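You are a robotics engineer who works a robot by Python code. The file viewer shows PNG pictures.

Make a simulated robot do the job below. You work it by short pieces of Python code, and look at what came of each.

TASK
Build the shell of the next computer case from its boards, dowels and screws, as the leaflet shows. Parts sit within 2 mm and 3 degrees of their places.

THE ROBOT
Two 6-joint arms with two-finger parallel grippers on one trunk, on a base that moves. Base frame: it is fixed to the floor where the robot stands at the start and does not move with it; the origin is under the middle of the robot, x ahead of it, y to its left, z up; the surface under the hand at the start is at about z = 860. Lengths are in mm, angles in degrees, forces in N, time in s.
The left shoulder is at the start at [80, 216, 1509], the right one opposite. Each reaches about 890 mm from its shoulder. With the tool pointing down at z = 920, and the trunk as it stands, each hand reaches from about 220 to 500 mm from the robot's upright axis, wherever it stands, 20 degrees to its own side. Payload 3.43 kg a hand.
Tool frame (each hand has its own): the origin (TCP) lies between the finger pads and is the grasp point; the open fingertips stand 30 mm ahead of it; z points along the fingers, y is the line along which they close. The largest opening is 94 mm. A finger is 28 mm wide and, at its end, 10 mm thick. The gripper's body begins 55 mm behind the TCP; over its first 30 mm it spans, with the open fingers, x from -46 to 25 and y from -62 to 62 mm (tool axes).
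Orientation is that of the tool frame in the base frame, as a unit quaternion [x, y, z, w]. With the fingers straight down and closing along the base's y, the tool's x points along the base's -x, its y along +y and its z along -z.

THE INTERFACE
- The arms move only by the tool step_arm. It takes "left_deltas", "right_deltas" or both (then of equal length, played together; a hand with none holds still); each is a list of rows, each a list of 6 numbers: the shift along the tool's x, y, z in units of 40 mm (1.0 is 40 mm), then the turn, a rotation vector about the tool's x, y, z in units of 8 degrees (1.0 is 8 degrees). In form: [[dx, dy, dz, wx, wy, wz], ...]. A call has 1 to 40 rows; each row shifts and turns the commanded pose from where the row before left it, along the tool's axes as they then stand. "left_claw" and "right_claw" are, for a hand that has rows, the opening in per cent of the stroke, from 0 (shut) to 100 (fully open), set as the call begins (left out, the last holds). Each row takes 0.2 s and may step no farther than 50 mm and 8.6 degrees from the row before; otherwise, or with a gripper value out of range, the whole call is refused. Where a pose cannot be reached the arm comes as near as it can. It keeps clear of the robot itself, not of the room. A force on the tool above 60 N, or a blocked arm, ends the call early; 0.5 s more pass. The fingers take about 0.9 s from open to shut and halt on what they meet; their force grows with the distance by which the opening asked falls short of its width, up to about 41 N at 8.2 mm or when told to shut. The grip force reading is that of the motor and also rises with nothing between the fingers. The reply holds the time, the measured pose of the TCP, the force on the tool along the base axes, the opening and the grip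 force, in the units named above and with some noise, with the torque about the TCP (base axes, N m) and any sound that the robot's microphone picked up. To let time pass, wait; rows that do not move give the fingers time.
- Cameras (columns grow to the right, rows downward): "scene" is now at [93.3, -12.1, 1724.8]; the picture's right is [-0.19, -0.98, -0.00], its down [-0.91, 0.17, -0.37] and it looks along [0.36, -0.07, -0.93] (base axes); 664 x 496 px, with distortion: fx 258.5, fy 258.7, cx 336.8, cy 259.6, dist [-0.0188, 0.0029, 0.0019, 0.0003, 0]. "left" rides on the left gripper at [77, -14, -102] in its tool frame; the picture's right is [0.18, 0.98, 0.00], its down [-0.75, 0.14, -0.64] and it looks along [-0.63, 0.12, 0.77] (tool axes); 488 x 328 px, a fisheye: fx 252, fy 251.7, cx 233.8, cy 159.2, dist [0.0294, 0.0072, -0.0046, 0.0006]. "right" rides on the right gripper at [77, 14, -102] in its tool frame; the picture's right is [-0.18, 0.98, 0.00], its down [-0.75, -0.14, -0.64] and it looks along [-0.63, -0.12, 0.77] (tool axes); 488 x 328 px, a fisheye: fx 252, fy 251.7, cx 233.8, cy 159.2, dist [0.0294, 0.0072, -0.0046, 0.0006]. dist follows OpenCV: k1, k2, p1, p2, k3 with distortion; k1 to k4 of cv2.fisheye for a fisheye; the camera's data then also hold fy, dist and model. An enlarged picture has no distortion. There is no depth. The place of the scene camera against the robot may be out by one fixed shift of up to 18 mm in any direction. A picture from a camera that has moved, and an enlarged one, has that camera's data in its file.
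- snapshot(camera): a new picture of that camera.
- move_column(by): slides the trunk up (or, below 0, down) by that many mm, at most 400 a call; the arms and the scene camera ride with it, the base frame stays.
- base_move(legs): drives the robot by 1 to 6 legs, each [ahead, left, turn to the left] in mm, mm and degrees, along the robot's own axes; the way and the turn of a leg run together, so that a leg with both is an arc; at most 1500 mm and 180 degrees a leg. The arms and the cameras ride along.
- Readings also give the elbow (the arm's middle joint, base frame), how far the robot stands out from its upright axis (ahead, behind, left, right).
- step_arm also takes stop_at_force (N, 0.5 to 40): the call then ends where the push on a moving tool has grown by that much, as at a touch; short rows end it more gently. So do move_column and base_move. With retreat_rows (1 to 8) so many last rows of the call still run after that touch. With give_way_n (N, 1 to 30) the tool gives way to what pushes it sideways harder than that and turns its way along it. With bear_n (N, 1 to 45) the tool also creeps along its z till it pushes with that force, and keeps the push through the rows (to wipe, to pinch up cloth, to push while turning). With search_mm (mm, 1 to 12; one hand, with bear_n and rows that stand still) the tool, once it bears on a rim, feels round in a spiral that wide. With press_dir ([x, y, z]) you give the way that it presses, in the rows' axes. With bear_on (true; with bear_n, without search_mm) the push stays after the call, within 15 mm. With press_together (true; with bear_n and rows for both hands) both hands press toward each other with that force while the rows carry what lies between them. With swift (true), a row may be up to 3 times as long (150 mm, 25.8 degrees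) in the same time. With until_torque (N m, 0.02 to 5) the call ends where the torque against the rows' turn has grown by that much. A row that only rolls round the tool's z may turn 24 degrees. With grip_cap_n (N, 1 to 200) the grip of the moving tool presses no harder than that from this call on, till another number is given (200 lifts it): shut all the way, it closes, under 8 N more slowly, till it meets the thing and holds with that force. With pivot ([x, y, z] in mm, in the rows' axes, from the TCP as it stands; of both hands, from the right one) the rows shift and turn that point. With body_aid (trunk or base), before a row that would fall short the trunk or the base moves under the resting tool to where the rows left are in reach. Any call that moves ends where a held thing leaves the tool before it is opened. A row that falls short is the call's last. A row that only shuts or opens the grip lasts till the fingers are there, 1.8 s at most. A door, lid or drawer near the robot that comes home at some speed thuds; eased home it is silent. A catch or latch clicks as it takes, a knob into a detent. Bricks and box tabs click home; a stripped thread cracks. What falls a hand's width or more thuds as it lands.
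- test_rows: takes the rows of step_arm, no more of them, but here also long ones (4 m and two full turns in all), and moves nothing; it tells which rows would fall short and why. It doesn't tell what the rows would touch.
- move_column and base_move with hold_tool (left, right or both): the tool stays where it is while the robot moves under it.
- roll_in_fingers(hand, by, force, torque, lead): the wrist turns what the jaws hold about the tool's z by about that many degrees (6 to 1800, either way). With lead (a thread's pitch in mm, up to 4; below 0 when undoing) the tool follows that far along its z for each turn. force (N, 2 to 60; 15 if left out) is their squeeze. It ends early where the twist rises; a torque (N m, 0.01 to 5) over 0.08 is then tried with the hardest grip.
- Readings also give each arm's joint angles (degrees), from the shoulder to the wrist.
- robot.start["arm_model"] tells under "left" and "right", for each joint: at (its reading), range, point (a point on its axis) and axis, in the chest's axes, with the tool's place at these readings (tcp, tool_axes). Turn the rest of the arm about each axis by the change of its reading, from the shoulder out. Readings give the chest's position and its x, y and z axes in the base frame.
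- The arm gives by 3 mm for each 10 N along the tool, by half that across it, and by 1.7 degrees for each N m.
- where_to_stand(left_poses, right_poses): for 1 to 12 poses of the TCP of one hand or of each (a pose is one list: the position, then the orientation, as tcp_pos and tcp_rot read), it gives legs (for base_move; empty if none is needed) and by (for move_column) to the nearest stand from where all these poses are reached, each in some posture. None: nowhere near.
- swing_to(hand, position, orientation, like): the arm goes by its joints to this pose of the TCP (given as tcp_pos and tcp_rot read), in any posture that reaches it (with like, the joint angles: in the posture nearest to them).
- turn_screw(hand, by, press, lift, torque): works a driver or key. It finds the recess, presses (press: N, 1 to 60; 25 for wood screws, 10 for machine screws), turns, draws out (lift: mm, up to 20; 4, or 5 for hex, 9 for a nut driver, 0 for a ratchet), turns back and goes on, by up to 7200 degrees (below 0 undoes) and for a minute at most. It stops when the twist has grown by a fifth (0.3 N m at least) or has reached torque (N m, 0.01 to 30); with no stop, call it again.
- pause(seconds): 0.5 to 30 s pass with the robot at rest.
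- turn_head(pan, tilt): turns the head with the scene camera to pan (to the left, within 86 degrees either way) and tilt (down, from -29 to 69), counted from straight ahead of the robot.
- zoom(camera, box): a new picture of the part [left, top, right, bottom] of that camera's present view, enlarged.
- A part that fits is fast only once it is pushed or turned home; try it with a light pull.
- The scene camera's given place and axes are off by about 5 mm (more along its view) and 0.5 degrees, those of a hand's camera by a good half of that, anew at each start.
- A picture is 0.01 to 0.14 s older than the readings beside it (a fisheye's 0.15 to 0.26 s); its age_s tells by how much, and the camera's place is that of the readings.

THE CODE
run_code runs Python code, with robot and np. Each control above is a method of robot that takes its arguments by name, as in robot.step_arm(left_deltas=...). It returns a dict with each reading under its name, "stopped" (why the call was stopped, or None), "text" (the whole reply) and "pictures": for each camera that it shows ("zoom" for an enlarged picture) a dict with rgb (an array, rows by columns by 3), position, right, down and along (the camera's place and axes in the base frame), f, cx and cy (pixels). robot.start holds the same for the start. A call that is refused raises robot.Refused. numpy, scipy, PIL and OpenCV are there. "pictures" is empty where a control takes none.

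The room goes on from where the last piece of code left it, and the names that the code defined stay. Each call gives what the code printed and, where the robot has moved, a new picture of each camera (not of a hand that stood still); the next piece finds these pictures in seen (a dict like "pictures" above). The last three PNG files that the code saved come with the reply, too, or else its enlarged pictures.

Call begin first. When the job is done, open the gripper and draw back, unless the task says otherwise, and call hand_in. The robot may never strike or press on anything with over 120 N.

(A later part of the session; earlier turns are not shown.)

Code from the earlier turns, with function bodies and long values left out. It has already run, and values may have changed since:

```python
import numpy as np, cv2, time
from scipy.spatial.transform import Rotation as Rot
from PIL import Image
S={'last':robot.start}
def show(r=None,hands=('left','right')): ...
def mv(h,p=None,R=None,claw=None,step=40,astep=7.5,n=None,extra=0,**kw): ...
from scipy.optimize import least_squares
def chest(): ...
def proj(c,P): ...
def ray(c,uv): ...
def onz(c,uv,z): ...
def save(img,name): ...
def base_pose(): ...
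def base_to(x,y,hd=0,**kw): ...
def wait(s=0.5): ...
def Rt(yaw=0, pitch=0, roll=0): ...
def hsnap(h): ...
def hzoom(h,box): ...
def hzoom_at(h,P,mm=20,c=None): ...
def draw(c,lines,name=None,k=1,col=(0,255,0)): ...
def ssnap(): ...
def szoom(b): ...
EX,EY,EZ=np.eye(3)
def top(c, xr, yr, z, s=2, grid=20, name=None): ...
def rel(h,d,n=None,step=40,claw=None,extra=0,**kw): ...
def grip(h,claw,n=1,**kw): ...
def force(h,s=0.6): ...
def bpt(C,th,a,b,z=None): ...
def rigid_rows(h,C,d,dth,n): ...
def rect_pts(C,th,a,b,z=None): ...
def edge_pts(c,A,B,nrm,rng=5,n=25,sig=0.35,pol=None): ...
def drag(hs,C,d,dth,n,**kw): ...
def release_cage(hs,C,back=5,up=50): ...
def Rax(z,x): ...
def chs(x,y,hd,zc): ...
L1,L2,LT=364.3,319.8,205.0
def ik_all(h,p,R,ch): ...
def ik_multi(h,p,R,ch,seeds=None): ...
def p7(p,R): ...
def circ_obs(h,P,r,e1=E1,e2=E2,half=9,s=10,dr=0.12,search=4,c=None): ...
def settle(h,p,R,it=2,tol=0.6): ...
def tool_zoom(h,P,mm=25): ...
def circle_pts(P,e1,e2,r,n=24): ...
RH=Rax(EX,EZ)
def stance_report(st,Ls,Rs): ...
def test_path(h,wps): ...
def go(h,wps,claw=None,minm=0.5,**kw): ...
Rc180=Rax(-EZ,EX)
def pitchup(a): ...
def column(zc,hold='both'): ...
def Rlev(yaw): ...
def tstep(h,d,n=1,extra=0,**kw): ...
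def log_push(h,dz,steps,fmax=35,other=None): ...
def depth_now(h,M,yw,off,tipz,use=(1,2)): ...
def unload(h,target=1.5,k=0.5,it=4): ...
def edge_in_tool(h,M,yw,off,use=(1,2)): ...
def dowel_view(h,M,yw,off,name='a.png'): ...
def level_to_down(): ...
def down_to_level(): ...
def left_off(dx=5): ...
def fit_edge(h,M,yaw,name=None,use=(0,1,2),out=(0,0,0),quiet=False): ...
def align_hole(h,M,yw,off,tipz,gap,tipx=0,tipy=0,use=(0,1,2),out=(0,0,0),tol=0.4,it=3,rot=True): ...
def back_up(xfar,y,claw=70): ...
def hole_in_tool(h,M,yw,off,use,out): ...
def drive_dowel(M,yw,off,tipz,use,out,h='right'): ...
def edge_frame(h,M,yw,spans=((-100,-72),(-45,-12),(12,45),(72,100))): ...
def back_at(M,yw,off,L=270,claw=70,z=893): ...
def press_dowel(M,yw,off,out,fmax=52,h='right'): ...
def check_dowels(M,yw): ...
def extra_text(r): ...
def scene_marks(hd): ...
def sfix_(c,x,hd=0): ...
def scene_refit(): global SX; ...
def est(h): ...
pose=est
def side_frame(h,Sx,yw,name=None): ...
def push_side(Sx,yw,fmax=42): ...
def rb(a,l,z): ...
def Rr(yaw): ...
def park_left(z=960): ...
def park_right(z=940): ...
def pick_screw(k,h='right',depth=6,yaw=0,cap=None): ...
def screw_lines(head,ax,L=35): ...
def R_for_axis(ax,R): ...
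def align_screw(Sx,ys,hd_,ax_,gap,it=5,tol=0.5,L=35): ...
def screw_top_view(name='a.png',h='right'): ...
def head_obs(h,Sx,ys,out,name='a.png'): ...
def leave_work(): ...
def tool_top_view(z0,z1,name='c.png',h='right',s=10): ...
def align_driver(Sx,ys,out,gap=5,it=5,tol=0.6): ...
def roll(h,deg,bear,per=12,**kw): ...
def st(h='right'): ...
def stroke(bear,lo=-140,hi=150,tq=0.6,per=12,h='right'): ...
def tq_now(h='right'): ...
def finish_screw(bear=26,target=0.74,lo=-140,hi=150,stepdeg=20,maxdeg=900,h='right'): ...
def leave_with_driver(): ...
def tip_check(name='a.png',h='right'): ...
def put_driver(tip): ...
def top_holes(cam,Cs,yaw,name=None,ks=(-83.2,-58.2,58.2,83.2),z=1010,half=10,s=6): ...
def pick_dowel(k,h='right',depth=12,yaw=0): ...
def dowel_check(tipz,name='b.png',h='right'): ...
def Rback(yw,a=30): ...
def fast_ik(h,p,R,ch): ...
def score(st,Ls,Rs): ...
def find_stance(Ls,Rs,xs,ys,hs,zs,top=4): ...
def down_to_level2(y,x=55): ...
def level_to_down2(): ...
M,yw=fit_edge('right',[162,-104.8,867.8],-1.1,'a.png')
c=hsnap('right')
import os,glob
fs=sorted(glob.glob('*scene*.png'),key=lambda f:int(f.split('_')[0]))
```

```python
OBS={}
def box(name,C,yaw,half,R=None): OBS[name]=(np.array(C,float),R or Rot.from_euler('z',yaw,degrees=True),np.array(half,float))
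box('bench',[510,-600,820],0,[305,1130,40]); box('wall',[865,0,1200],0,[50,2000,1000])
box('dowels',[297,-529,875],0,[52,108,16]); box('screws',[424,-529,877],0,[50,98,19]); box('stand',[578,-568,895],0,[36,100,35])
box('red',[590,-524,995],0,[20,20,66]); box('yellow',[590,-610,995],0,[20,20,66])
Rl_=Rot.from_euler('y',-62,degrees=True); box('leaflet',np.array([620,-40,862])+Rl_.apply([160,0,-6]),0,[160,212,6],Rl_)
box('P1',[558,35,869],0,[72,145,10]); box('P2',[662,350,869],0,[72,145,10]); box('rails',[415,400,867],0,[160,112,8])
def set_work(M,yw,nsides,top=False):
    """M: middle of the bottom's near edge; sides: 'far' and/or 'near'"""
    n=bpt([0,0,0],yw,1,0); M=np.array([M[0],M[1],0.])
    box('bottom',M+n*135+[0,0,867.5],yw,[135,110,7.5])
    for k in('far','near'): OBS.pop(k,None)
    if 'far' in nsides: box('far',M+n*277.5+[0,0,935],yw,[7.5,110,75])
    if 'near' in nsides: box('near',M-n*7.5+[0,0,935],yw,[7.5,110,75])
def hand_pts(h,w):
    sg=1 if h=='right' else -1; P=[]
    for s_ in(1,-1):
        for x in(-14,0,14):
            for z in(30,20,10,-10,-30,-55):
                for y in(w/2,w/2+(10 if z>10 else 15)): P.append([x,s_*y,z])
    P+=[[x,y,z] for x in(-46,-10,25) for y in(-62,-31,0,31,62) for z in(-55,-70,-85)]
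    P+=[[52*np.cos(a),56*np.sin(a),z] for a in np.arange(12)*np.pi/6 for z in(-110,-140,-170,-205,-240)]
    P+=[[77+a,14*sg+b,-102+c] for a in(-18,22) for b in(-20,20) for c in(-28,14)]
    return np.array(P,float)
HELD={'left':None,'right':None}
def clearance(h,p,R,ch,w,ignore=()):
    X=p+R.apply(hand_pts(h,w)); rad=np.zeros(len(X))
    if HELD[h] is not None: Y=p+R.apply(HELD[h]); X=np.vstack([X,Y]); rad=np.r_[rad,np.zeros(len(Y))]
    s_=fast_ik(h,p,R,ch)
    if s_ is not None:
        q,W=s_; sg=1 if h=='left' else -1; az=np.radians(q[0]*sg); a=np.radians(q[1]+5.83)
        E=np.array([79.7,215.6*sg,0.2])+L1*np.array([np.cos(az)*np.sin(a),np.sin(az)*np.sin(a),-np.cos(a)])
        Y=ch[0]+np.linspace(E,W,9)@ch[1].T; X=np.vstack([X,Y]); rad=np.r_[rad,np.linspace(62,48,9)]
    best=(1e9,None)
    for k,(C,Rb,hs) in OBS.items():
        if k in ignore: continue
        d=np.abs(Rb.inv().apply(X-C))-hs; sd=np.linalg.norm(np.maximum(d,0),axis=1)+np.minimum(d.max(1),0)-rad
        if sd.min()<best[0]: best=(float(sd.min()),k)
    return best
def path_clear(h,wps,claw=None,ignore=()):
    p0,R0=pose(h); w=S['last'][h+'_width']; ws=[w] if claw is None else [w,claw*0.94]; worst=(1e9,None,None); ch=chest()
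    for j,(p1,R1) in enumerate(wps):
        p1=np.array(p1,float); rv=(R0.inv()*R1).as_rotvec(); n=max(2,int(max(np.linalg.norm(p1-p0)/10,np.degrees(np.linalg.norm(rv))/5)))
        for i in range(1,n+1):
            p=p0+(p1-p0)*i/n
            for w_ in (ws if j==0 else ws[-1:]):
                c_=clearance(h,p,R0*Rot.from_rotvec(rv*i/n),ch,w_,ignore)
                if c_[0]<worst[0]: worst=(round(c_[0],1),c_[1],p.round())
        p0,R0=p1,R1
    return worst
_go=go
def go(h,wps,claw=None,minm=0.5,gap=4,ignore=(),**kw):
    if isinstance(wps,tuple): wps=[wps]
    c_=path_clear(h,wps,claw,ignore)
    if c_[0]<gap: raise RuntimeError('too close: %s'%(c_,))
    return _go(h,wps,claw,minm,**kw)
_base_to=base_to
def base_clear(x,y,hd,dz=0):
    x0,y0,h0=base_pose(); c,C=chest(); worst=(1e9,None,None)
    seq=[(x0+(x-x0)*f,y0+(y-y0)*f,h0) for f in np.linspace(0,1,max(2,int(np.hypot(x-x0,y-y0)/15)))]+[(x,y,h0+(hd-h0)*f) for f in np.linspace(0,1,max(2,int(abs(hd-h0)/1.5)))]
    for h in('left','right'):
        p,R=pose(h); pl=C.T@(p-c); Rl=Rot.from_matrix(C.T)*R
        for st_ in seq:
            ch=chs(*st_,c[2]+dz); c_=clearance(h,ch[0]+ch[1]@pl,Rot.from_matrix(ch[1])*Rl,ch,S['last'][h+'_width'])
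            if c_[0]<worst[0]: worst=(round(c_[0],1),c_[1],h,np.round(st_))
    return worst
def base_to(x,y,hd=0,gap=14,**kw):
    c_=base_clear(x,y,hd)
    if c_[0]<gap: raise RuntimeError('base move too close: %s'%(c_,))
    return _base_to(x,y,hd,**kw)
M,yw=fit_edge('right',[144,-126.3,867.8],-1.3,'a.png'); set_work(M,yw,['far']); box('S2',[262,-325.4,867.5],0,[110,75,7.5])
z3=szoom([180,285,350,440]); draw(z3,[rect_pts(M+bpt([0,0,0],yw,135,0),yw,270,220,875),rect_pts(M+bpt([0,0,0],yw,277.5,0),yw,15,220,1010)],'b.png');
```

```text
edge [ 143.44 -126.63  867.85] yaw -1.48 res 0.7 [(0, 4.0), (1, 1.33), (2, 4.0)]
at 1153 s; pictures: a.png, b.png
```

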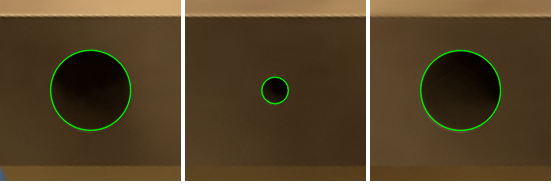

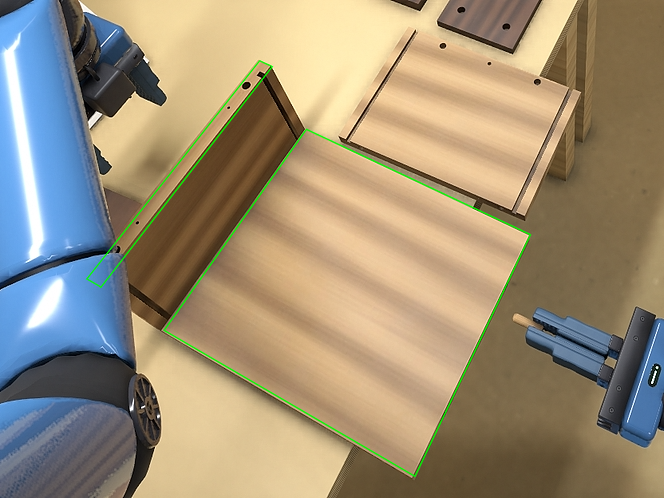

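```python
def tipcorner(R): return R.apply([-14,0,30])
def back_low(M,yw,off,push=1.0,a=28,claw=70,L=285):
    n=bpt([0,0,0],yw,1,0);t=np.cross(EZ,n); R=Rback(yw,a); P=np.array(M)+t*off+n*L; P[2]=863-R.apply([14,0,30])[2]; P[:2]-=tipcorner(R)[:2]
    go('left',[(P+n*32+[0,0,40],Rback(yw,a-6)),(P+n*12+[0,0,14],R)],claw=claw)
    r=mv('left',P+n*10,R,n=6,stop_at_force=4); assert not r['stopped']
    wait(); p=pose('left')[0]; r=rel('left',P-n*push-p,n=10,stop_at_force=9); wait(); print('backing',pose('left')[0],S['last']['left_mean force'])
back_low(M,yw,-60,push=1.5)
M,yw,e=align_hole('right',M,yw,-60,47.3,22,it=2)
M,yw,e=align_hole('right',M,yw,-60,47.3,4,use=(1,2),it=5,rot=False)
zz=tool_zoom('right',[0,0,45],18); save(zz['rgb'],'a.png')
```

```text
backing [ 452.95 -196.22  895.31] [1.68, -0.2, -0.47]
edge [ 143.13 -125.44  868.1 ] yaw -1.68 res 0.1 [(0, 3.99), (1, 1.33), (2, 4.0)]
   hole-tip (tool) [ 1.29 22.48 18.33] rot err [-1.73  0.04  0.05]
edge [ 143.52 -125.72  868.2 ] yaw -1.61 res 0.1 [(0, 3.99), (1, 1.33), (2, 4.0)]
   hole-tip (tool) [ 0.93 -1.05 22.23] rot err [0.11 0.1  0.  ]
edge [ 143.87 -125.73  868.08] yaw -1.56 res 0.1 [(1, 1.34), (2, 4.0)]
   hole-tip (tool) [ 0.81 -1.01 22.58] rot err [0.14 0.06 0.04]
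edge [ 143.41 -126.3   868.16] yaw -1.66 res 0.2 [(1, 1.33), (2, 4.0)]
   hole-tip (tool) [0.05 0.03 4.11] rot err [0.2  0.04 0.01]
at 1164 s; pictures: scene, right, left, a.png
```

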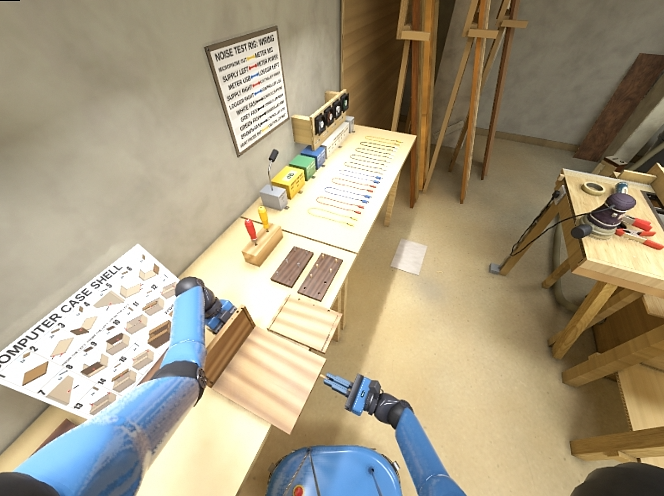

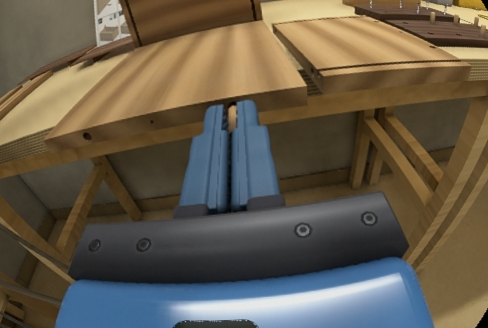

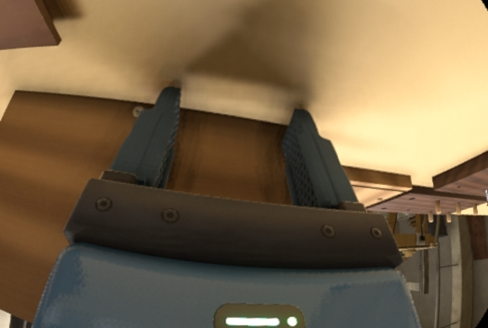

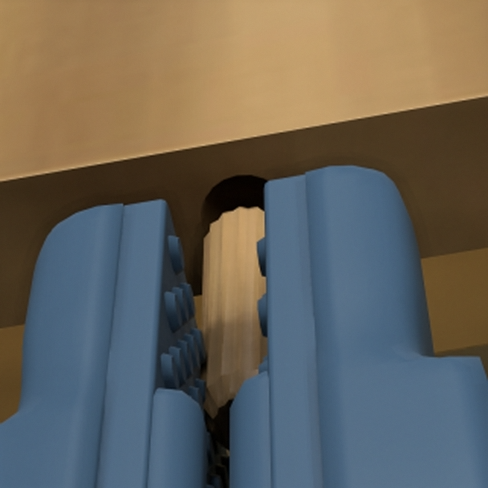

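```python
def edge_frame(h,M,yw,spans=((-100,-72),(-45,-12),(12,45),(72,100)),quiet=False,name=None):
    c=hsnap(h); M=np.array(M,float); y0=yw
    for it in range(2):
        n=bpt([0,0,0],yw,1,0);t=np.cross(EZ,n); D=[]
        for a,b in spans:
            u,v=proj(c,M+t*(a+b)/2)[0]
            if not(20<u<468 and 20<v<308): continue
            zz=hzoom_at(h,M+t*(a+b)/2,28,c)
            pts,st=edge_pts(zz,M+t*a+[0,0,7.5],M+t*b+[0,0,7.5],EZ,3,8,0.25,pol=1); D+=[(zz['position'],p,7.5) for p,s_ in zip(pts,st) if s_>8]
        o=circ_obs(h,M,1.35,-t,-EZ,half=9,s=10,dr=0.08,search=5,c=c)
        def f(x):
            n_=bpt([0,0,0],x[3],1,0); r_=[]
            for C_,p,dz in D:
                d=p-C_; q=C_+d*((x[:3]-C_)@n_)/(d@n_); r_.append((q[2]-x[2]-dz)/0.1)
            return np.r_[r_,np.cross(x[:3]-o['c']['position'],ray(o['c'],o['uv'])[0])/0.05,(x[2]-867.9)/0.03,(x[3]-y0)/3]
        s=least_squares(f,np.r_[M,yw],loss='soft_l1'); M=s.x[:3];yw=s.x[3]
    if not quiet: print('edge',M,round(yw,2),len(D),np.median(np.abs(s.fun)).round(2),round(o['sc'],3))
    return M,yw,o['sc']
def drive_dowel(M,yw,off,tipz,h='right',fmax=46):
    sp=((12,45),(72,100),(-30,-10)) if off<0 else ((-100,-72),(-45,-12),(10,30))
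    def meas(M,yw):
        if off<0: M,yw=fit_edge(h,M,yw,None,use=(1,2),quiet=True)
        else: M,yw,sc=edge_frame(h,M,yw,sp,True)
        p,R=pose(h); return M,yw,R.inv().apply(M+bpt([0,0,0],yw,0,1)*off-p)
    def step(dz,F):
        Ft=pose(h)[1].inv().apply(F); lat=np.clip(0.13*Ft[:2],-1,1)*(np.abs(Ft[:2])>1.0)
        r=tstep(h,[lat[0],lat[1],dz],2,extra=3)
        if r['stopped']: raise RuntimeError(r['stopped'])
        F=np.array(r[h+'_mean force']); return F,-F@pose(h)[1].apply(EZ)
    F=np.zeros(3)
    for i in range(14):
        F,f=step(2.5,F)
        if f>6:
            M,yw,e=meas(M+[0.5,0,0],yw); dep=tipz-e[2]; print('  F',F,'depth',round(dep,1),e[:2])
            if f>7+2.5*max(dep,0): raise RuntimeError('not going in')
        if f>15: break
    unload(h); grip(h,20,2); tstep(h,[0,0,-21],3); grip(h,0,2); wait(); M=M-[3,0,0]
    for i in range(4):
        M,yw,e=meas(M,yw); print('  before push',e)
        if np.hypot(e[0],e[1])<0.8: break
        tstep(h,[e[0]*0.8,e[1]*0.8,0]); wait()
    f=0; F=np.zeros(3)
    for i in range(36):
        F,f=step(4 if f<28 else (2.5 if f<fmax-6 else 1.2),F)
        M,yw,e=meas(M+[0.8 if f>5 else 0,0,0],yw)
        if f>25: print('  F',F,'out',round(e[2]-30,1),e[:2],'yaw',round(yw,2),'L',S['last']['left_tcp_pos'])
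        if f>fmax-1: wait(1.0); break
        if f>5 and (abs(e[1])>3.2 or abs(e[0])>6): print('off centre'); break
    tstep(h,[0,0,-30],10); tstep(h,[0,0,-25],2); wait()
    return M-[f*0.27,0,0],yw
M,yw=drive_dowel(M,yw,-60,47.3)
def check_dowels(M,yw,offs=(-60,60)):
    n=bpt([0,0,0],yw,1,0); go('right',(np.array(M)-n*72+[0,0,-7],Rlev(yw)),claw=100,extra=2); wait()
    M,yw,sc=edge_frame('right',M,yw); print([dowel_view('right',M,yw,o_,'ab'[i]+'.png') for i,o_ in enumerate(offs)]); return M,yw
M,yw=check_dowels(M,yw,(-60,))
```

```text
F [-6.67 -0.2  -0.61] depth 4.2 [-0.24  0.2 ]
  F [-9.84 -0.63 -0.37] depth 5.3 [-0.33  0.11]
  F [-11.48  -0.46   0.34] depth 6.2 [-0.07  0.18]
  F [-12.9   -0.21   0.45] depth 7.1 [-0.23  0.1 ]
  F [-16.01  -0.55   1.4 ] depth 8.3 [-0.07  0.18]
  unloaded [-1.37  0.92 -3.03]
  grip right 19.3 0.1  
  grip right 0.1 30.1  
  before push [-0.65  0.93 60.67]
  before push [-0.05  0.58 60.77]
  F [-26.67  -0.05   1.29] out 15.8 [-0.26  0.11] yaw -1.39 L [460.5, -197.5, 899.0]
  F [-29.77  -0.41   2.2 ] out 15.0 [-0.44  0.01] yaw -1.35 L [460.7, -197.5, 899.4]
  F [-32.6    0.1    3.34] out 14.6 [-0.65 -0.24] yaw -1.2 L [460.8, -198.4, 899.8]
  F [-34.52   1.03   4.17] out 13.0 [-0.47  0.01] yaw -1.23 L [463.3, -197.6, 900.9]
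  F [-35.74  -0.02   2.18] out 12.2 [-0.38  0.07] yaw -1.29 L [464.6, -198.2, 900.7]
  F [-37.54  -1.03   2.  ] out 11.8 [-0.42  0.01] yaw -1.32 L [464.6, -197.9, 901.3]
  F [-39.69  -0.03   3.66] out 10.8 [-0.35  0.09] yaw -1.35 L [465.1, -197.9, 901.5]
  F [-41.27   0.72   2.19] out 10.4 [-0.56 -0.05] yaw -1.23 L [467.0, -197.9, 901.5]
  F [-42.07   1.01   2.44] out 9.7 [-0.22 -0.07] yaw -1.32 L [467.4, -197.8, 901.7]
  F [-43.23   0.34   2.95] out 9.2 [-0.33 -0.1 ] yaw -1.24 L [466.6, -198.3, 901.1]
  F [-43.96   0.73   1.07] out 9.1 [-0.29 -0.14] yaw -1.24 L [466.8, -198.8, 900.9]
  F [-45.49  -0.22   0.78] out 8.2 [-0.19 -0.09] yaw -1.29 L [468.2, -198.6, 900.9]
edge [ 147.64 -125.02  867.9 ] -1.8 32 0.12 0.078
  dowel stands out 10.33 r 2.88 sc 0.043
[np.float64(10.32584357082258)]
at 1208 s; pictures: scene, right, a.png
```

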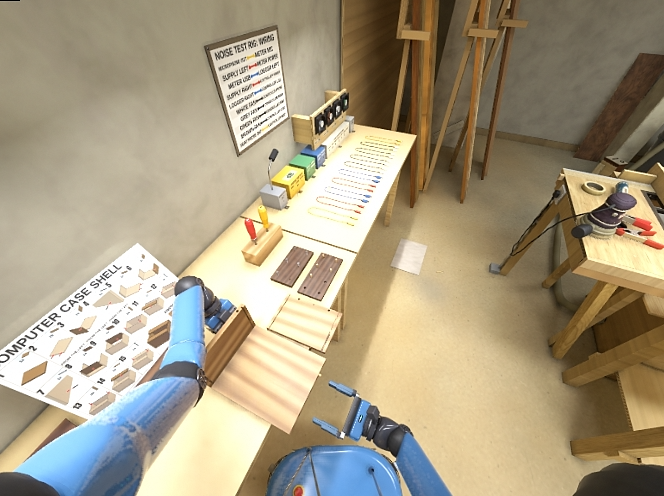

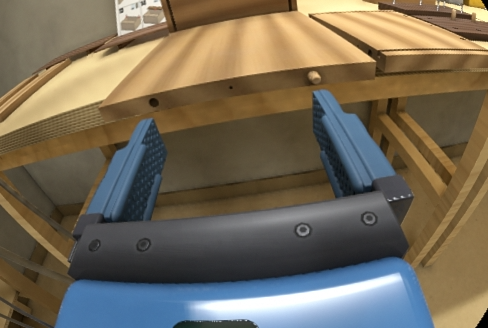

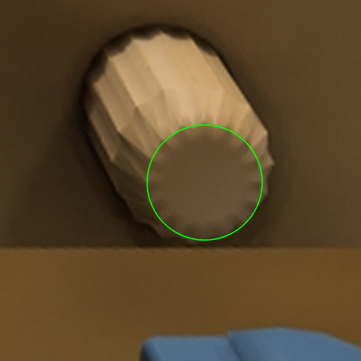

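```python
def push_home(M,yw,off,out,fmax=50,h='right'):
    sp=((12,45),(72,100),(-30,-10)) if off<0 else ((-100,-72),(-45,-12),(10,30))
    def meas(M,yw):
        if off<0: M,yw=fit_edge(h,M,yw,None,use=(1,2),quiet=True)
        else: M,yw,sc=edge_frame(h,M,yw,sp,True)
        p,R=pose(h); return M,yw,R.inv().apply(M+bpt([0,0,0],yw,0,1)*off-p)
    def step(dz,F):
        Ft=pose(h)[1].inv().apply(F); lat=np.clip(0.13*Ft[:2],-1,1)*(np.abs(Ft[:2])>1.0)
        r=tstep(h,[lat[0],lat[1],dz],2,extra=3)
        if r['stopped']: raise RuntimeError(r['stopped'])
        F=np.array(r[h+'_mean force']); return F,-F@pose(h)[1].apply(EZ)
    n=bpt([0,0,0],yw,1,0); H=M+np.cross(EZ,n)*off
    go(h,(H-n*(30+out+20),Rlev(yw)),claw=0,extra=3); go(h,(H-n*(30+out+6),Rlev(yw)),gap=0); wait()
    for i in range(4):
        M,yw,e=meas(M,yw); print('  before push',e)
        if np.hypot(e[0],e[1])<0.8: break
        tstep(h,[e[0]*0.8,e[1]*0.8,0]); wait()
    f=0; F=np.zeros(3)
    for i in range(36):
        F,f=step(4 if f<33 else (2.5 if f<fmax-6 else 1.2),F)
        M,yw,e=meas(M+[0.8 if f>5 else 0,0,0],yw)
        if f>15: print('  F',F,'out',round(e[2]-30,1),e[:2],'yaw',round(yw,2))
        if f>fmax-1: break
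        if f>5 and (abs(e[1])>2.5 or abs(e[0])>4): print('off centre'); break
    tstep(h,[0,0,-30],10); tstep(h,[0,0,-25],2); wait()
    return M-[f*0.24,0,0],yw
set_work(M,yw,['far'])
M,yw=push_home(M,yw,-60,10)
M,yw=check_dowels(M,yw,(-60,))
```

```text
before push [ 0.49  1.02 43.21]
  before push [-0.12  0.   42.19]
  F [-19.74  -0.97   5.26] out 8.1 [-1.02 -0.27] yaw -1.53
  F [-23.87   0.12   3.53] out 8.0 [-0.94 -0.28] yaw -1.39
  F [-30.05  -0.14   2.76] out 8.1 [-1.   -0.38] yaw -1.39
  F [-35.49  -0.96   4.93] out 8.2 [-0.98 -0.41] yaw -1.44
  F [-37.68  -1.14   3.49] out 7.9 [-0.79 -0.32] yaw -1.52
  F [-40.7    1.03   4.26] out 8.3 [-0.93 -0.46] yaw -1.38
  F [-42.71   0.25   3.01] out 8.0 [-0.75 -0.38] yaw -1.49
  F [-45.57   0.25   3.32] out 7.9 [-0.75 -0.39] yaw -1.48
  F [-47.58   0.59   3.68] out 7.5 [-0.76 -0.39] yaw -1.47
  F [-47.49   0.34   1.8 ] out 7.3 [-0.73 -0.36] yaw -1.45
  F [-48.8    0.24   2.07] out 7.3 [-0.69 -0.33] yaw -1.46
  F [-49.63   1.29   0.95] out 7.3 [-0.72 -0.37] yaw -1.48
edge [ 144.85 -129.45  867.9 ] -1.65 32 0.06 0.078
  dowel stands out 8.59 r 2.83 sc 0.044
[np.float64(8.586726247429505)]
at 1233 s; pictures: scene, right, a.png
```

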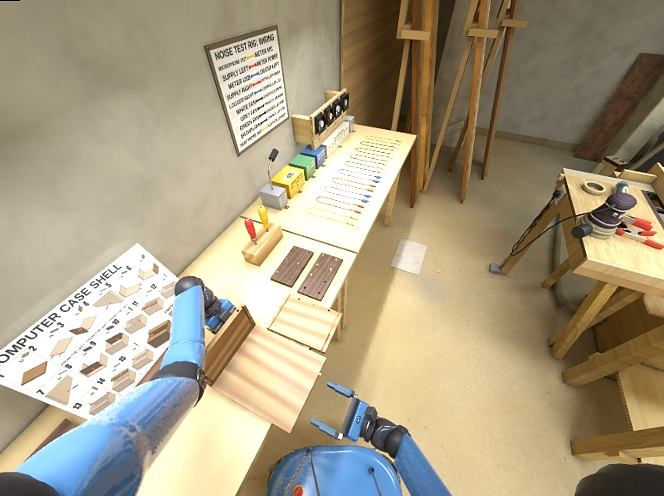

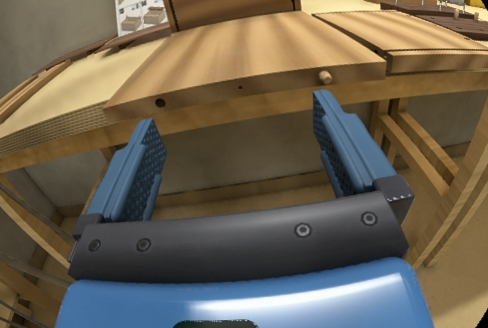

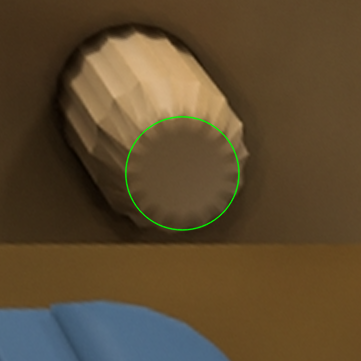

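```python
set_work(M,yw,['far'])
def left_off_low():
    p,R=pose('left'); rel('left',[8,0,3],n=2); p,R=pose('left')
    go('left',[(p+[26,0,40],Rback(0,20)),(p+[60,0,85],Rc180)],gap=2)
left_off_low(); go('left',([540,0,1000],Rt(-60)))
go('right',([50,-165,880],RH)); level_to_down2(); park_right(); column(1509,None)
go('left',(rb(330,520,1030),Rr(30)))
base_to(-90,-150,-40); show()
go('right',([262,-540,965],Rt(-40)))
tipz=pick_dowel(2,yaw=-40); print(tipz); dowel_check(tipz)
```

```text
column [-44.8, 140.3, 1508.6] None 
base [ -89.6 -147.1  -40.1] [-92.8, -146.9, -40.0]
t 1255.8 stopped: None
  left [497.6, 38.3, 1029.9] x [-0.984, 0.177, 0.001] z [0.001, 0.006, -1.0] F [-0.4, -0.5, -0.6] T [-0.02, 0.05, -0.02] w 66.0 g 0.1
  right [-30.1, -587.9, 976.8] x [-0.763, 0.646, -0.002] z [0.002, -0.001, -1.0] F [-1.0, -0.1, 0.1] T [0.04, -0.05, -0.05] w 94.2 g 0.1
  offset [  0.93  -1.04 -18.88] 2.82 0.06
  offset [  0.04  -0.52 -20.26] 2.83 0.06
  offset [  0.23  -0.64 -20.18] 2.83 0.06
  offset [  0.19  -0.62 -20.23] 2.83 0.06
  offset [ -0.07   0.88 -18.64] 2.81 0.062
  offset [  0.01   0.86 -18.6 ] 2.81 0.062
  grip right 6.2 41.0  
  F [-0.04 -0.3   0.24]
t 1272.2 stopped: None
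  right [267.2, -558.8, 967.1] x [-0.765, 0.645, 0.004] z [-0.007, -0.002, -1.0] F [0.8, -0.5, -0.1] T [0.05, -0.02, -0.02] w 6.2 g 40.5
48.60042324716699
at 1272 s; pictures: scene, right, left, b.png
```

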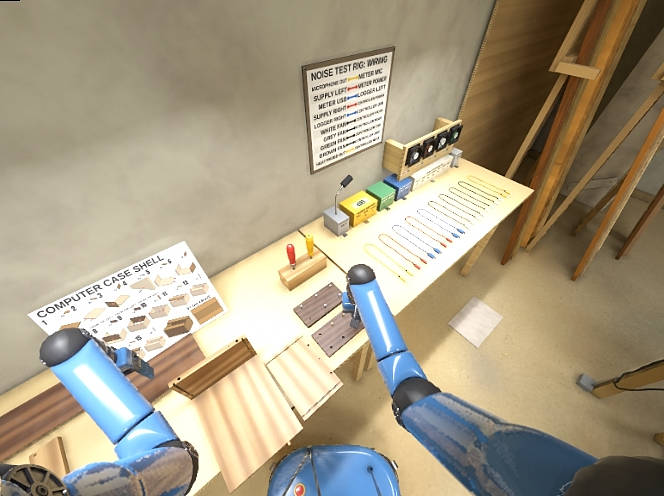

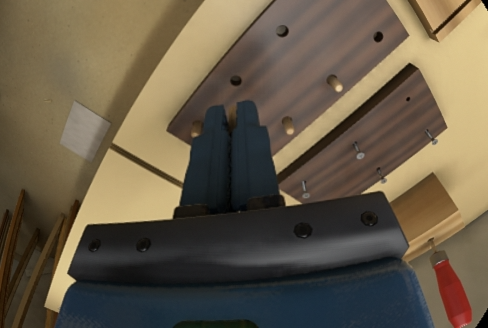

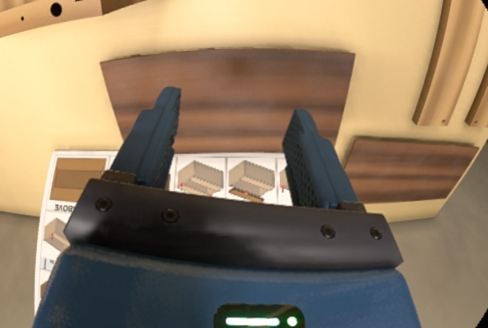

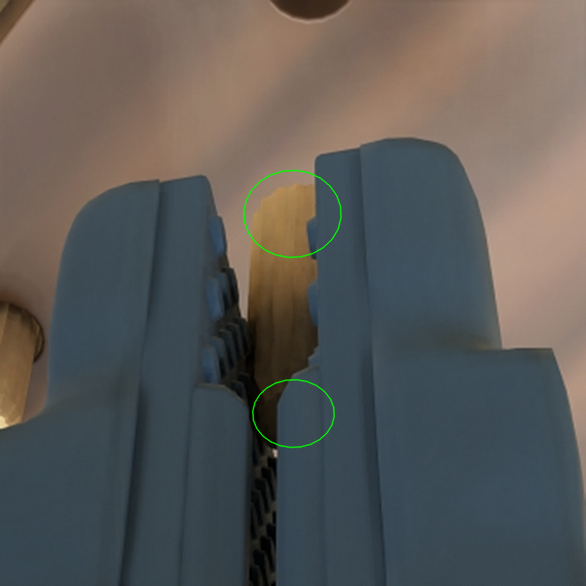

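```python
st4=find_stance([([455,-77,895.5],Rback(-1.6,28)),([472,-77,895.5],Rback(-1.6,28)),([488,-77,935],Rback(-1.6,22))],[([45,-69,868],RH),([125,-69,868],RH)],range(-130,-49,20),range(140,216,15),range(-70,-49,4),range(1420,1500,20),3)
park_right(975); base_to(st4[0],st4[1],-40); base_to(st4[0],st4[1],st4[2]); show()
park_right(940); down_to_level2(-69,x=45)
go('left',[([530,0,1000],Rt(-100)),([520,-60,985],Rc180)],claw=70)
column(st4[3],'both')
go('right',([72,-69,867.5],RH)); wait()
M,yw,sc=edge_frame('right',M,yw)
back_low(M,yw,60,push=1.5)
```

```text
[9.3, -90.0, 200.0, -66.0, 1480.0]
   [9.2, -70.0, 200.0, -62.0, 1480.0]
   [9.2, -90.0, 215.0, -70.0, 1480.0]
base [-89.7 201.9 -39.7] [-88.5, 199.1, -39.7]
base [-90.2 199.8 -66.6] [-91.9, 200.1, -66.5]
t 1281.1 stopped: None
  left [519.2, 104.6, 1029.8] x [-0.8, 0.599, -0.001] z [0.003, 0.003, -1.0] F [0.2, -0.3, -0.1] T [0.0, -0.01, -0.03] w 66.0 g 0.1
  right [-233.0, -223.9, 971.5] x [-0.399, 0.917, -0.004] z [0.006, -0.002, -1.0] F [-0.5, 0.2, -0.7] T [-0.01, -0.01, 0.01] w 6.2 g 41.0
column [-90.2, 199.1, 1478.6] None 
edge [ 144.77 -129.22  867.9 ] -1.72 32 0.09 0.079
backing [456.96 -78.84 896.39] [0.09, -0.05, 0.1]
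at 1304 s; pictures: scene, right, left, 2994_zoom.png, 2995_zoom.png, 2996_zoom.png
```

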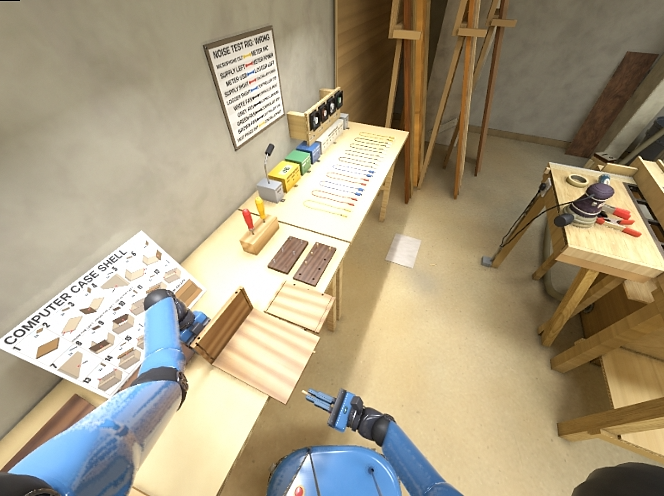

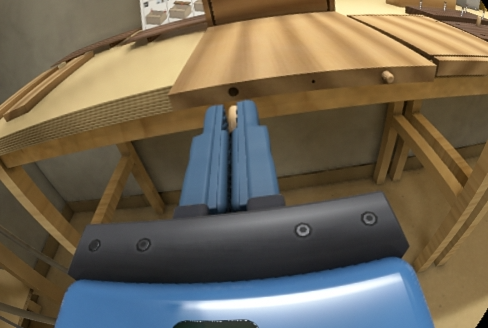

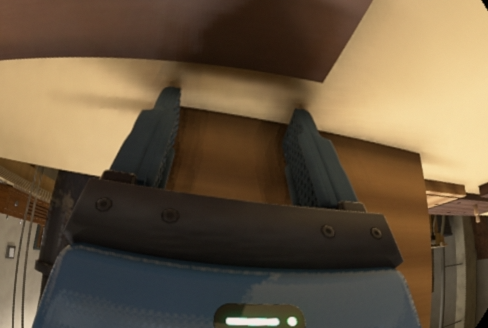

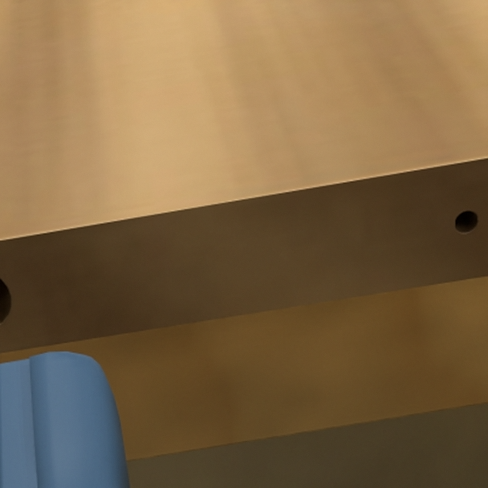

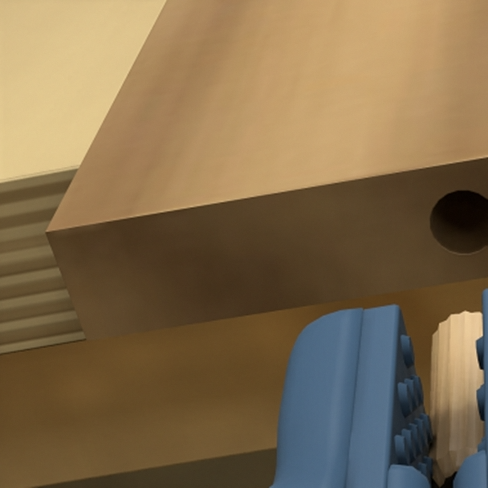

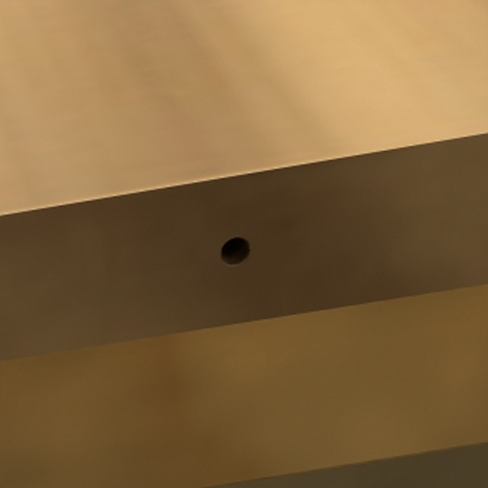

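```python
rel('left',[-1.5,0,0])
M,yw,e=align_hole('right',M,yw,60,48,22,tipx=-0.3,out=(8.3,0,0),it=2)
M,yw,e=align_hole('right',M,yw,60,48,4,tipx=-0.3,use=(0,1),out=(8.3,0,0),it=5,rot=False)
zz=tool_zoom('right',[0,0,45],18); save(zz['rgb'],'c.png')
assert np.hypot(e[0],e[1])<0.8
M,yw=drive_dowel(M,yw,60,48,fmax=49.5)
M,yw=check_dowels(M,yw)
```

```text
edge [ 143.93 -128.81  868.37] yaw -1.62 res 0.3 [(0, 2.82), (1, 1.32), (2, 3.99)]
   hole-tip (tool) [ 1.39 -0.12 24.59] rot err [-1.49  0.06  0.09]
edge [ 143.83 -129.3   868.09] yaw -1.59 res 0.3 [(0, 2.83), (1, 1.33), (2, 3.99)]
   hole-tip (tool) [ 0.75 -0.87 22.88] rot err [ 0.01  0.24 -0.39]
edge [ 144.1  -129.34  867.79] yaw -1.51 res 0.0 [(0, 2.82), (1, 1.33)]
   hole-tip (tool) [ 0.53 -0.82 23.08] rot err [-0.02  0.31 -0.42]
edge [ 144.79 -128.95  868.15] yaw -1.73 res 0.4 [(0, 2.84), (1, 1.34)]
   hole-tip (tool) [-0.09  1.4   4.33] rot err [-0.05  0.3  -0.4 ]
edge [ 144.   -128.36  867.85] yaw -1.53 res 0.1 [(0, 2.83), (1, 1.34)]
   hole-tip (tool) [ 0.5  -0.23  4.03] rot err [-0.06  0.33 -0.4 ]
edge [ 144.65 -129.31  868.14] yaw -1.73 res 0.4 [(0, 2.84), (1, 1.34)]
   hole-tip (tool) [-0.24 -0.17  3.91] rot err [-0.03  0.31 -0.38]
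  F [-6.91  0.71 -0.15] depth 10.1 [0.52 0.52]
  F [-7.15  0.37 -1.17] depth 12.3 [0.59 0.35]
  F [-9.12  0.99 -2.28] depth 13.0 [0.63 0.55]
  F [-9.43  0.96  2.  ] depth 16.7 [-0.62  0.55]
  F [-10.13   0.55  -0.48] depth 16.9 [-0.3   0.79]
  F [-13.51   0.69   1.96] depth 17.9 [0.47 0.51]
  F [-15.66   1.33   1.76] depth 18.9 [1.24 0.2 ]
  unloaded [-0.77 -0.81 -2.98]
  grip right 19.1 0.2  
  grip right 6.3 40.8  
  before push [ 0.24  0.04 49.44]
  F [-31.2   -0.16   3.01] out -0.6 [2.53 0.27] yaw -1.97 L [465.7, -80.6, 899.8]
  F [-32.71   1.32   2.01] out 0.1 [1.94 0.57] yaw -1.9 L [466.8, -79.5, 900.6]
  F [-35.05   1.25  -1.35] out 1.1 [3.   0.89] yaw -1.83 L [468.1, -80.9, 900.7]
  F [-37.55   0.52  -0.92] out 0.7 [3.72 0.71] yaw -2.05 L [468.9, -80.7, 901.5]
  F [-39.81   0.92   0.21] out 0.4 [3.69 0.61] yaw -2.11 L [470.8, -80.6, 902.0]
  F [-41.79   0.57   0.18] out 1.2 [4.53 0.92] yaw -2.0 L [470.5, -80.4, 902.1]
  F [-44.27   0.99   1.11] out 0.5 [4.85 0.64] yaw -2.08 L [473.0, -81.4, 902.5]
  F [-46.56   0.13   1.67] out 0.1 [4.68 0.53] yaw -2.01 L [473.6, -80.4, 903.9]
  F [-47.89   1.79   2.29] out -0.4 [5.14 0.37] yaw -2.11 L [474.1, -80.4, 904.2]
  F [-48.48   1.25   0.72] out -0.2 [5.28 0.49] yaw -1.91 L [475.0, -82.6, 903.8]
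  F [-50.37   2.01   2.23] out -0.1 [5.74 0.43] yaw -2.09 L [475.4, -82.6, 904.0]
edge [ 150.6  -129.27  867.9 ] -1.46 11 0.93 0.003
  dowel stands out 13.37 r 2.9 sc 0.013
  dowel stands out 13.84 r 3.36 sc 0.002
[np.float64(13.367906241593971), np.float64(13.841715188024219)]
at 1362 s; pictures: scene, right, c.png, a.png, b.png
```

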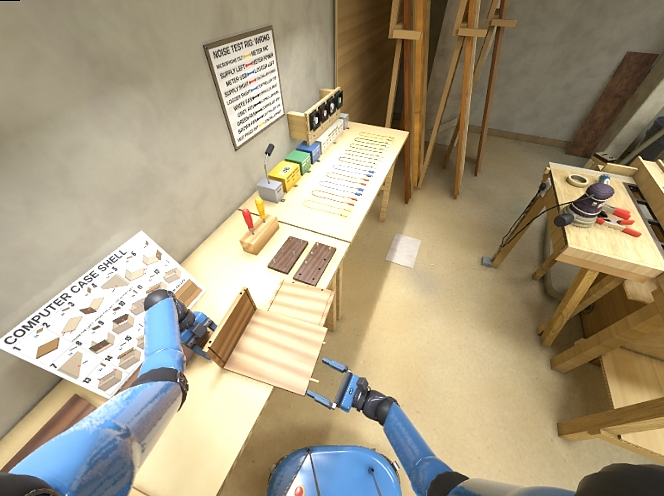

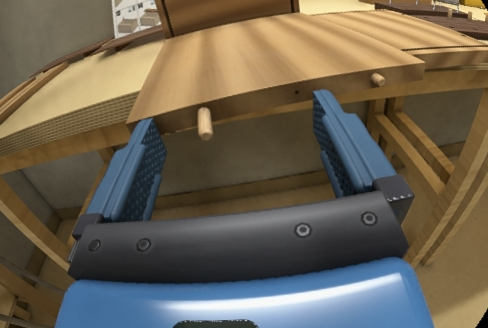

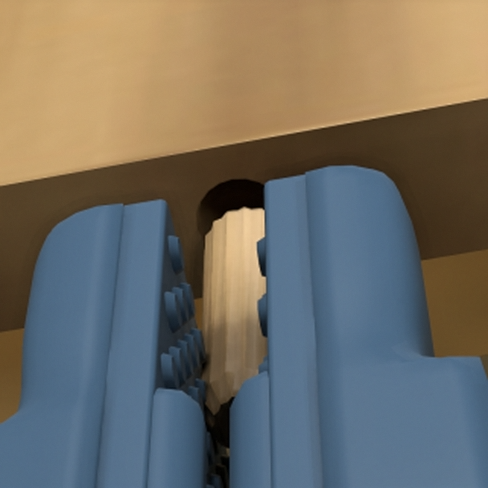

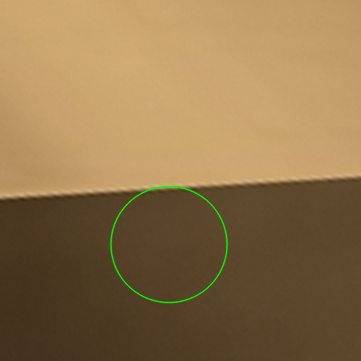

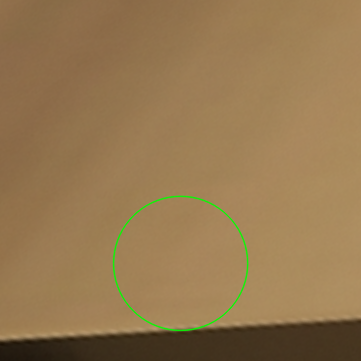

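```python
r=wait(1.0); show(); print(r['right_mean force'],r['left_mean force'])
z3=szoom([190,270,370,430]); save(z3['rgb'],'a.png')
zz=hzoom('right',[100,30,440,200]); save(zz['rgb'],'b.png')
top(z3,(60,480),(-420,40),875,2,20,'c.png');
```

```text
t 1362.5 stopped: None
  left [455.3, -78.9, 895.1] x [0.881, -0.026, -0.473] z [-0.473, 0.013, -0.881] F [0.3, -0.3, -1.0] T [0.01, 0.01, 0.01] w 66.0 g 0.0
  right [76.4, -125.3, 861.1] x [-0.006, -0.001, 1.0] z [0.999, -0.038, 0.006] F [-0.5, 0.7, 0.0] T [0.02, 0.0, -0.01] w 93.8 g 0.0
[0.17, -0.09, 0.18] [-0.22, -0.01, 0.01]
at 1363 s; pictures: scene, a.png, b.png, c.png
```

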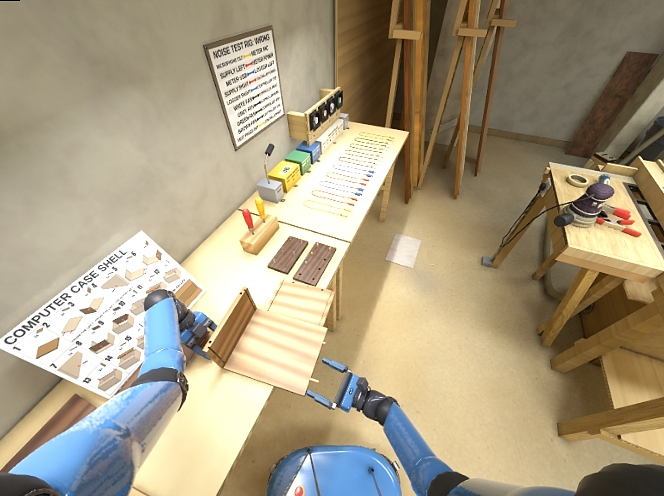

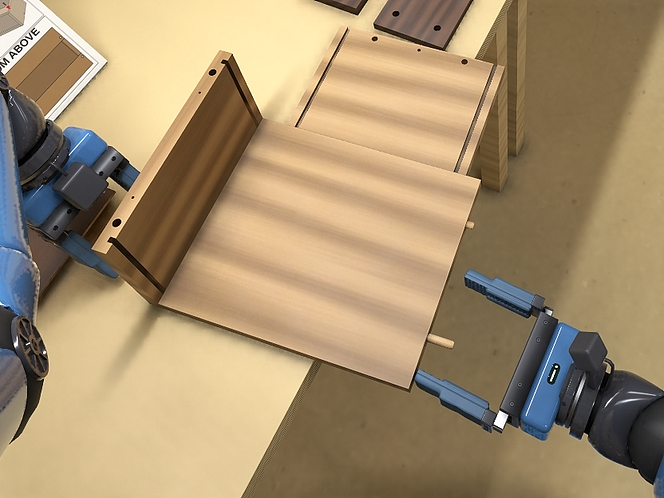

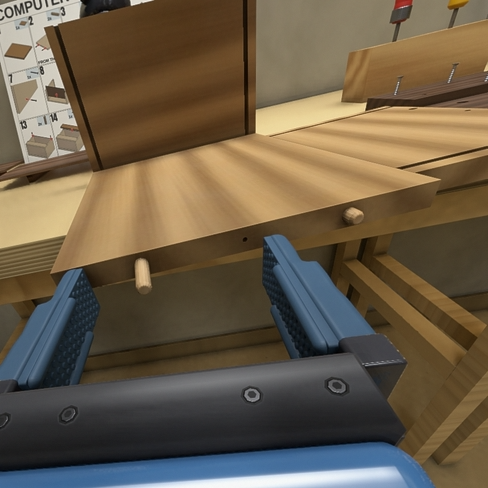

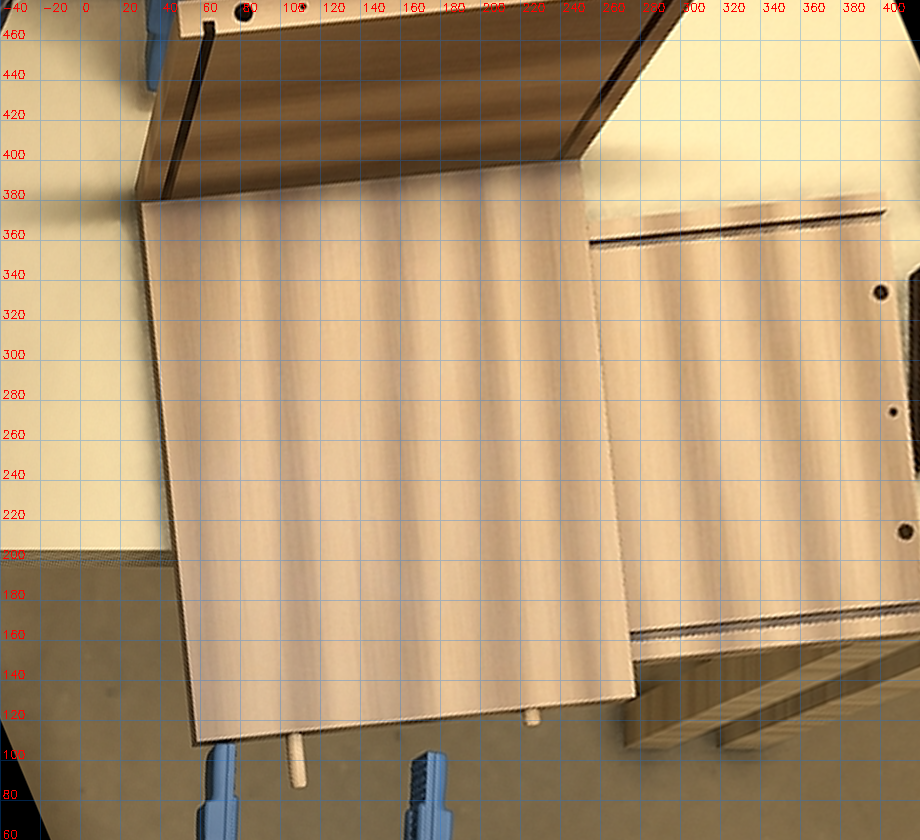

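```python
r=rel('right',[-45,0,0],n=9,stop_at_force=3)
Cs,yt=top_holes('scene',[397.5,-139.7],95.75,'a.png')
yw=yt-90; n_=bpt([0,0,0],yw,1,0); t_=np.cross(EZ,n_); M=Cs-n_*277.5; M[2]=867.9; print(M); set_work(M,yw,['far']); box('S2',[268,-340,867.5],6,[110,75,7.5])
go('left',[([480,-78,935],Rback(0,20)),([510,-60,985],Rc180),([480,30,1003],Rt(-110)),(Cs+t_*165+[0,0,-7],Rt(yw-90))],claw=52)
def grip_top(Cs,yaw,start,h='left'):
    R=Rt(yaw); settle(h,start,R,1)
    r=mv(h,[Cs[0],Cs[1],1000],R,n=16,stop_at_force=3); assert not r['stopped']
    settle(h,[Cs[0],Cs[1],1000],R,2); grip(h,0); print(force(h),S['last'][h+'_wrist_torque'])
grip_top(Cs,yw-90,Cs+t_*150+[0,0,-8])
```

```text
top [ 397.23 -140.18 1010.  ] 95.68 scale 1.0004 4
[ 121.09 -167.65  867.9 ]
  grip left 19.2 41.3  
[-0.3  -2.14  1.73] [-0.01, 0.01, -0.03]
at 1383 s; pictures: scene, right, left, a.png
```

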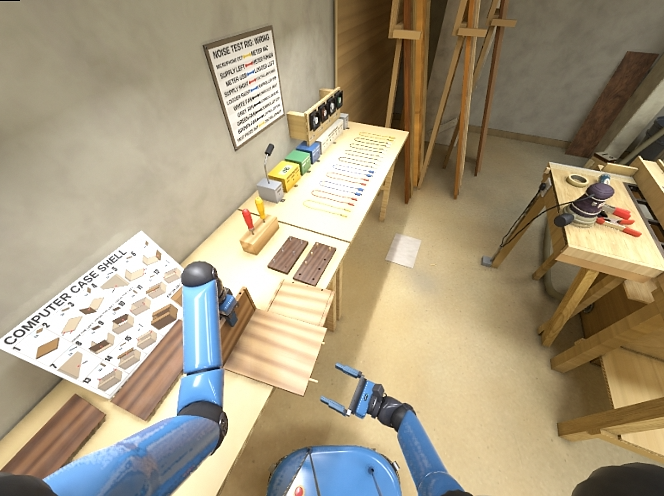

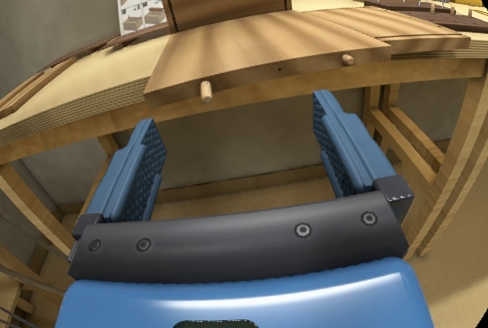

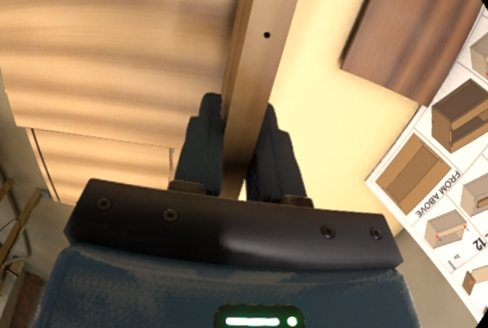

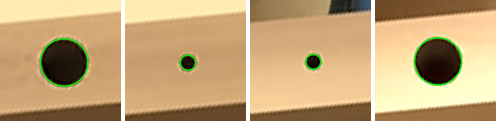

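```python
p,R=pose('left'); rel('left',[0,0,0.7])
r=drag(['left'],p,[427-p[0],-122-p[1],0],-6.5,14); show(hands=['left'])
def ungrip_top(yw,h='left',dirn=1):
    grip(h,52,2); p,R=pose(h); t=bpt([0,0,0],yw,0,1)*dirn; P=p+t*165; P[2]=1003
    r=mv(h,P,R,n=12,stop_at_force=3); assert not r['stopped']
ungrip_top(0); go('left',([500,60,1003],Rt(-100)),gap=0); wait()
Cs,yt=top_holes('scene',[427,-122],90,None); yw=yt-90; n_=bpt([0,0,0],yw,1,0); t_=np.cross(EZ,n_); M=Cs-n_*277.5; M[2]=867.9; set_work(M,yw,['far'])
go('right',(M+t_*40-n_*85,Rlev(yw))); wait()
M,yw,sc=edge_frame('right',M,yw); set_work(M,yw,['far'])
z3=szoom([190,270,370,430]); top(z3,(60,480),(-460,40),875,1.8,20,'c.png')
zz=hzoom_at('right',M+t_*60-n_*14,25); save(zz['rgb'],'b.png')
```

```text
drag None 
t 1386.4 stopped: None
  left [427.6, -123.8, 1001.2] x [0.006, 1.0, 0.0] z [0.0, 0.0, -1.0] F [-3.5, -2.3, 1.1] T [0.12, -0.01, 0.31] w 19.2 g 41.0
  grip left 49.2 0.0  
top [ 429.81 -121.24 1010.  ] 89.69 scale 1.0009 4
edge [ 150.67 -120.69  867.9 ] 0.09 32 0.04 0.078
at 1399 s; pictures: scene, right, left, c.png, b.png
```

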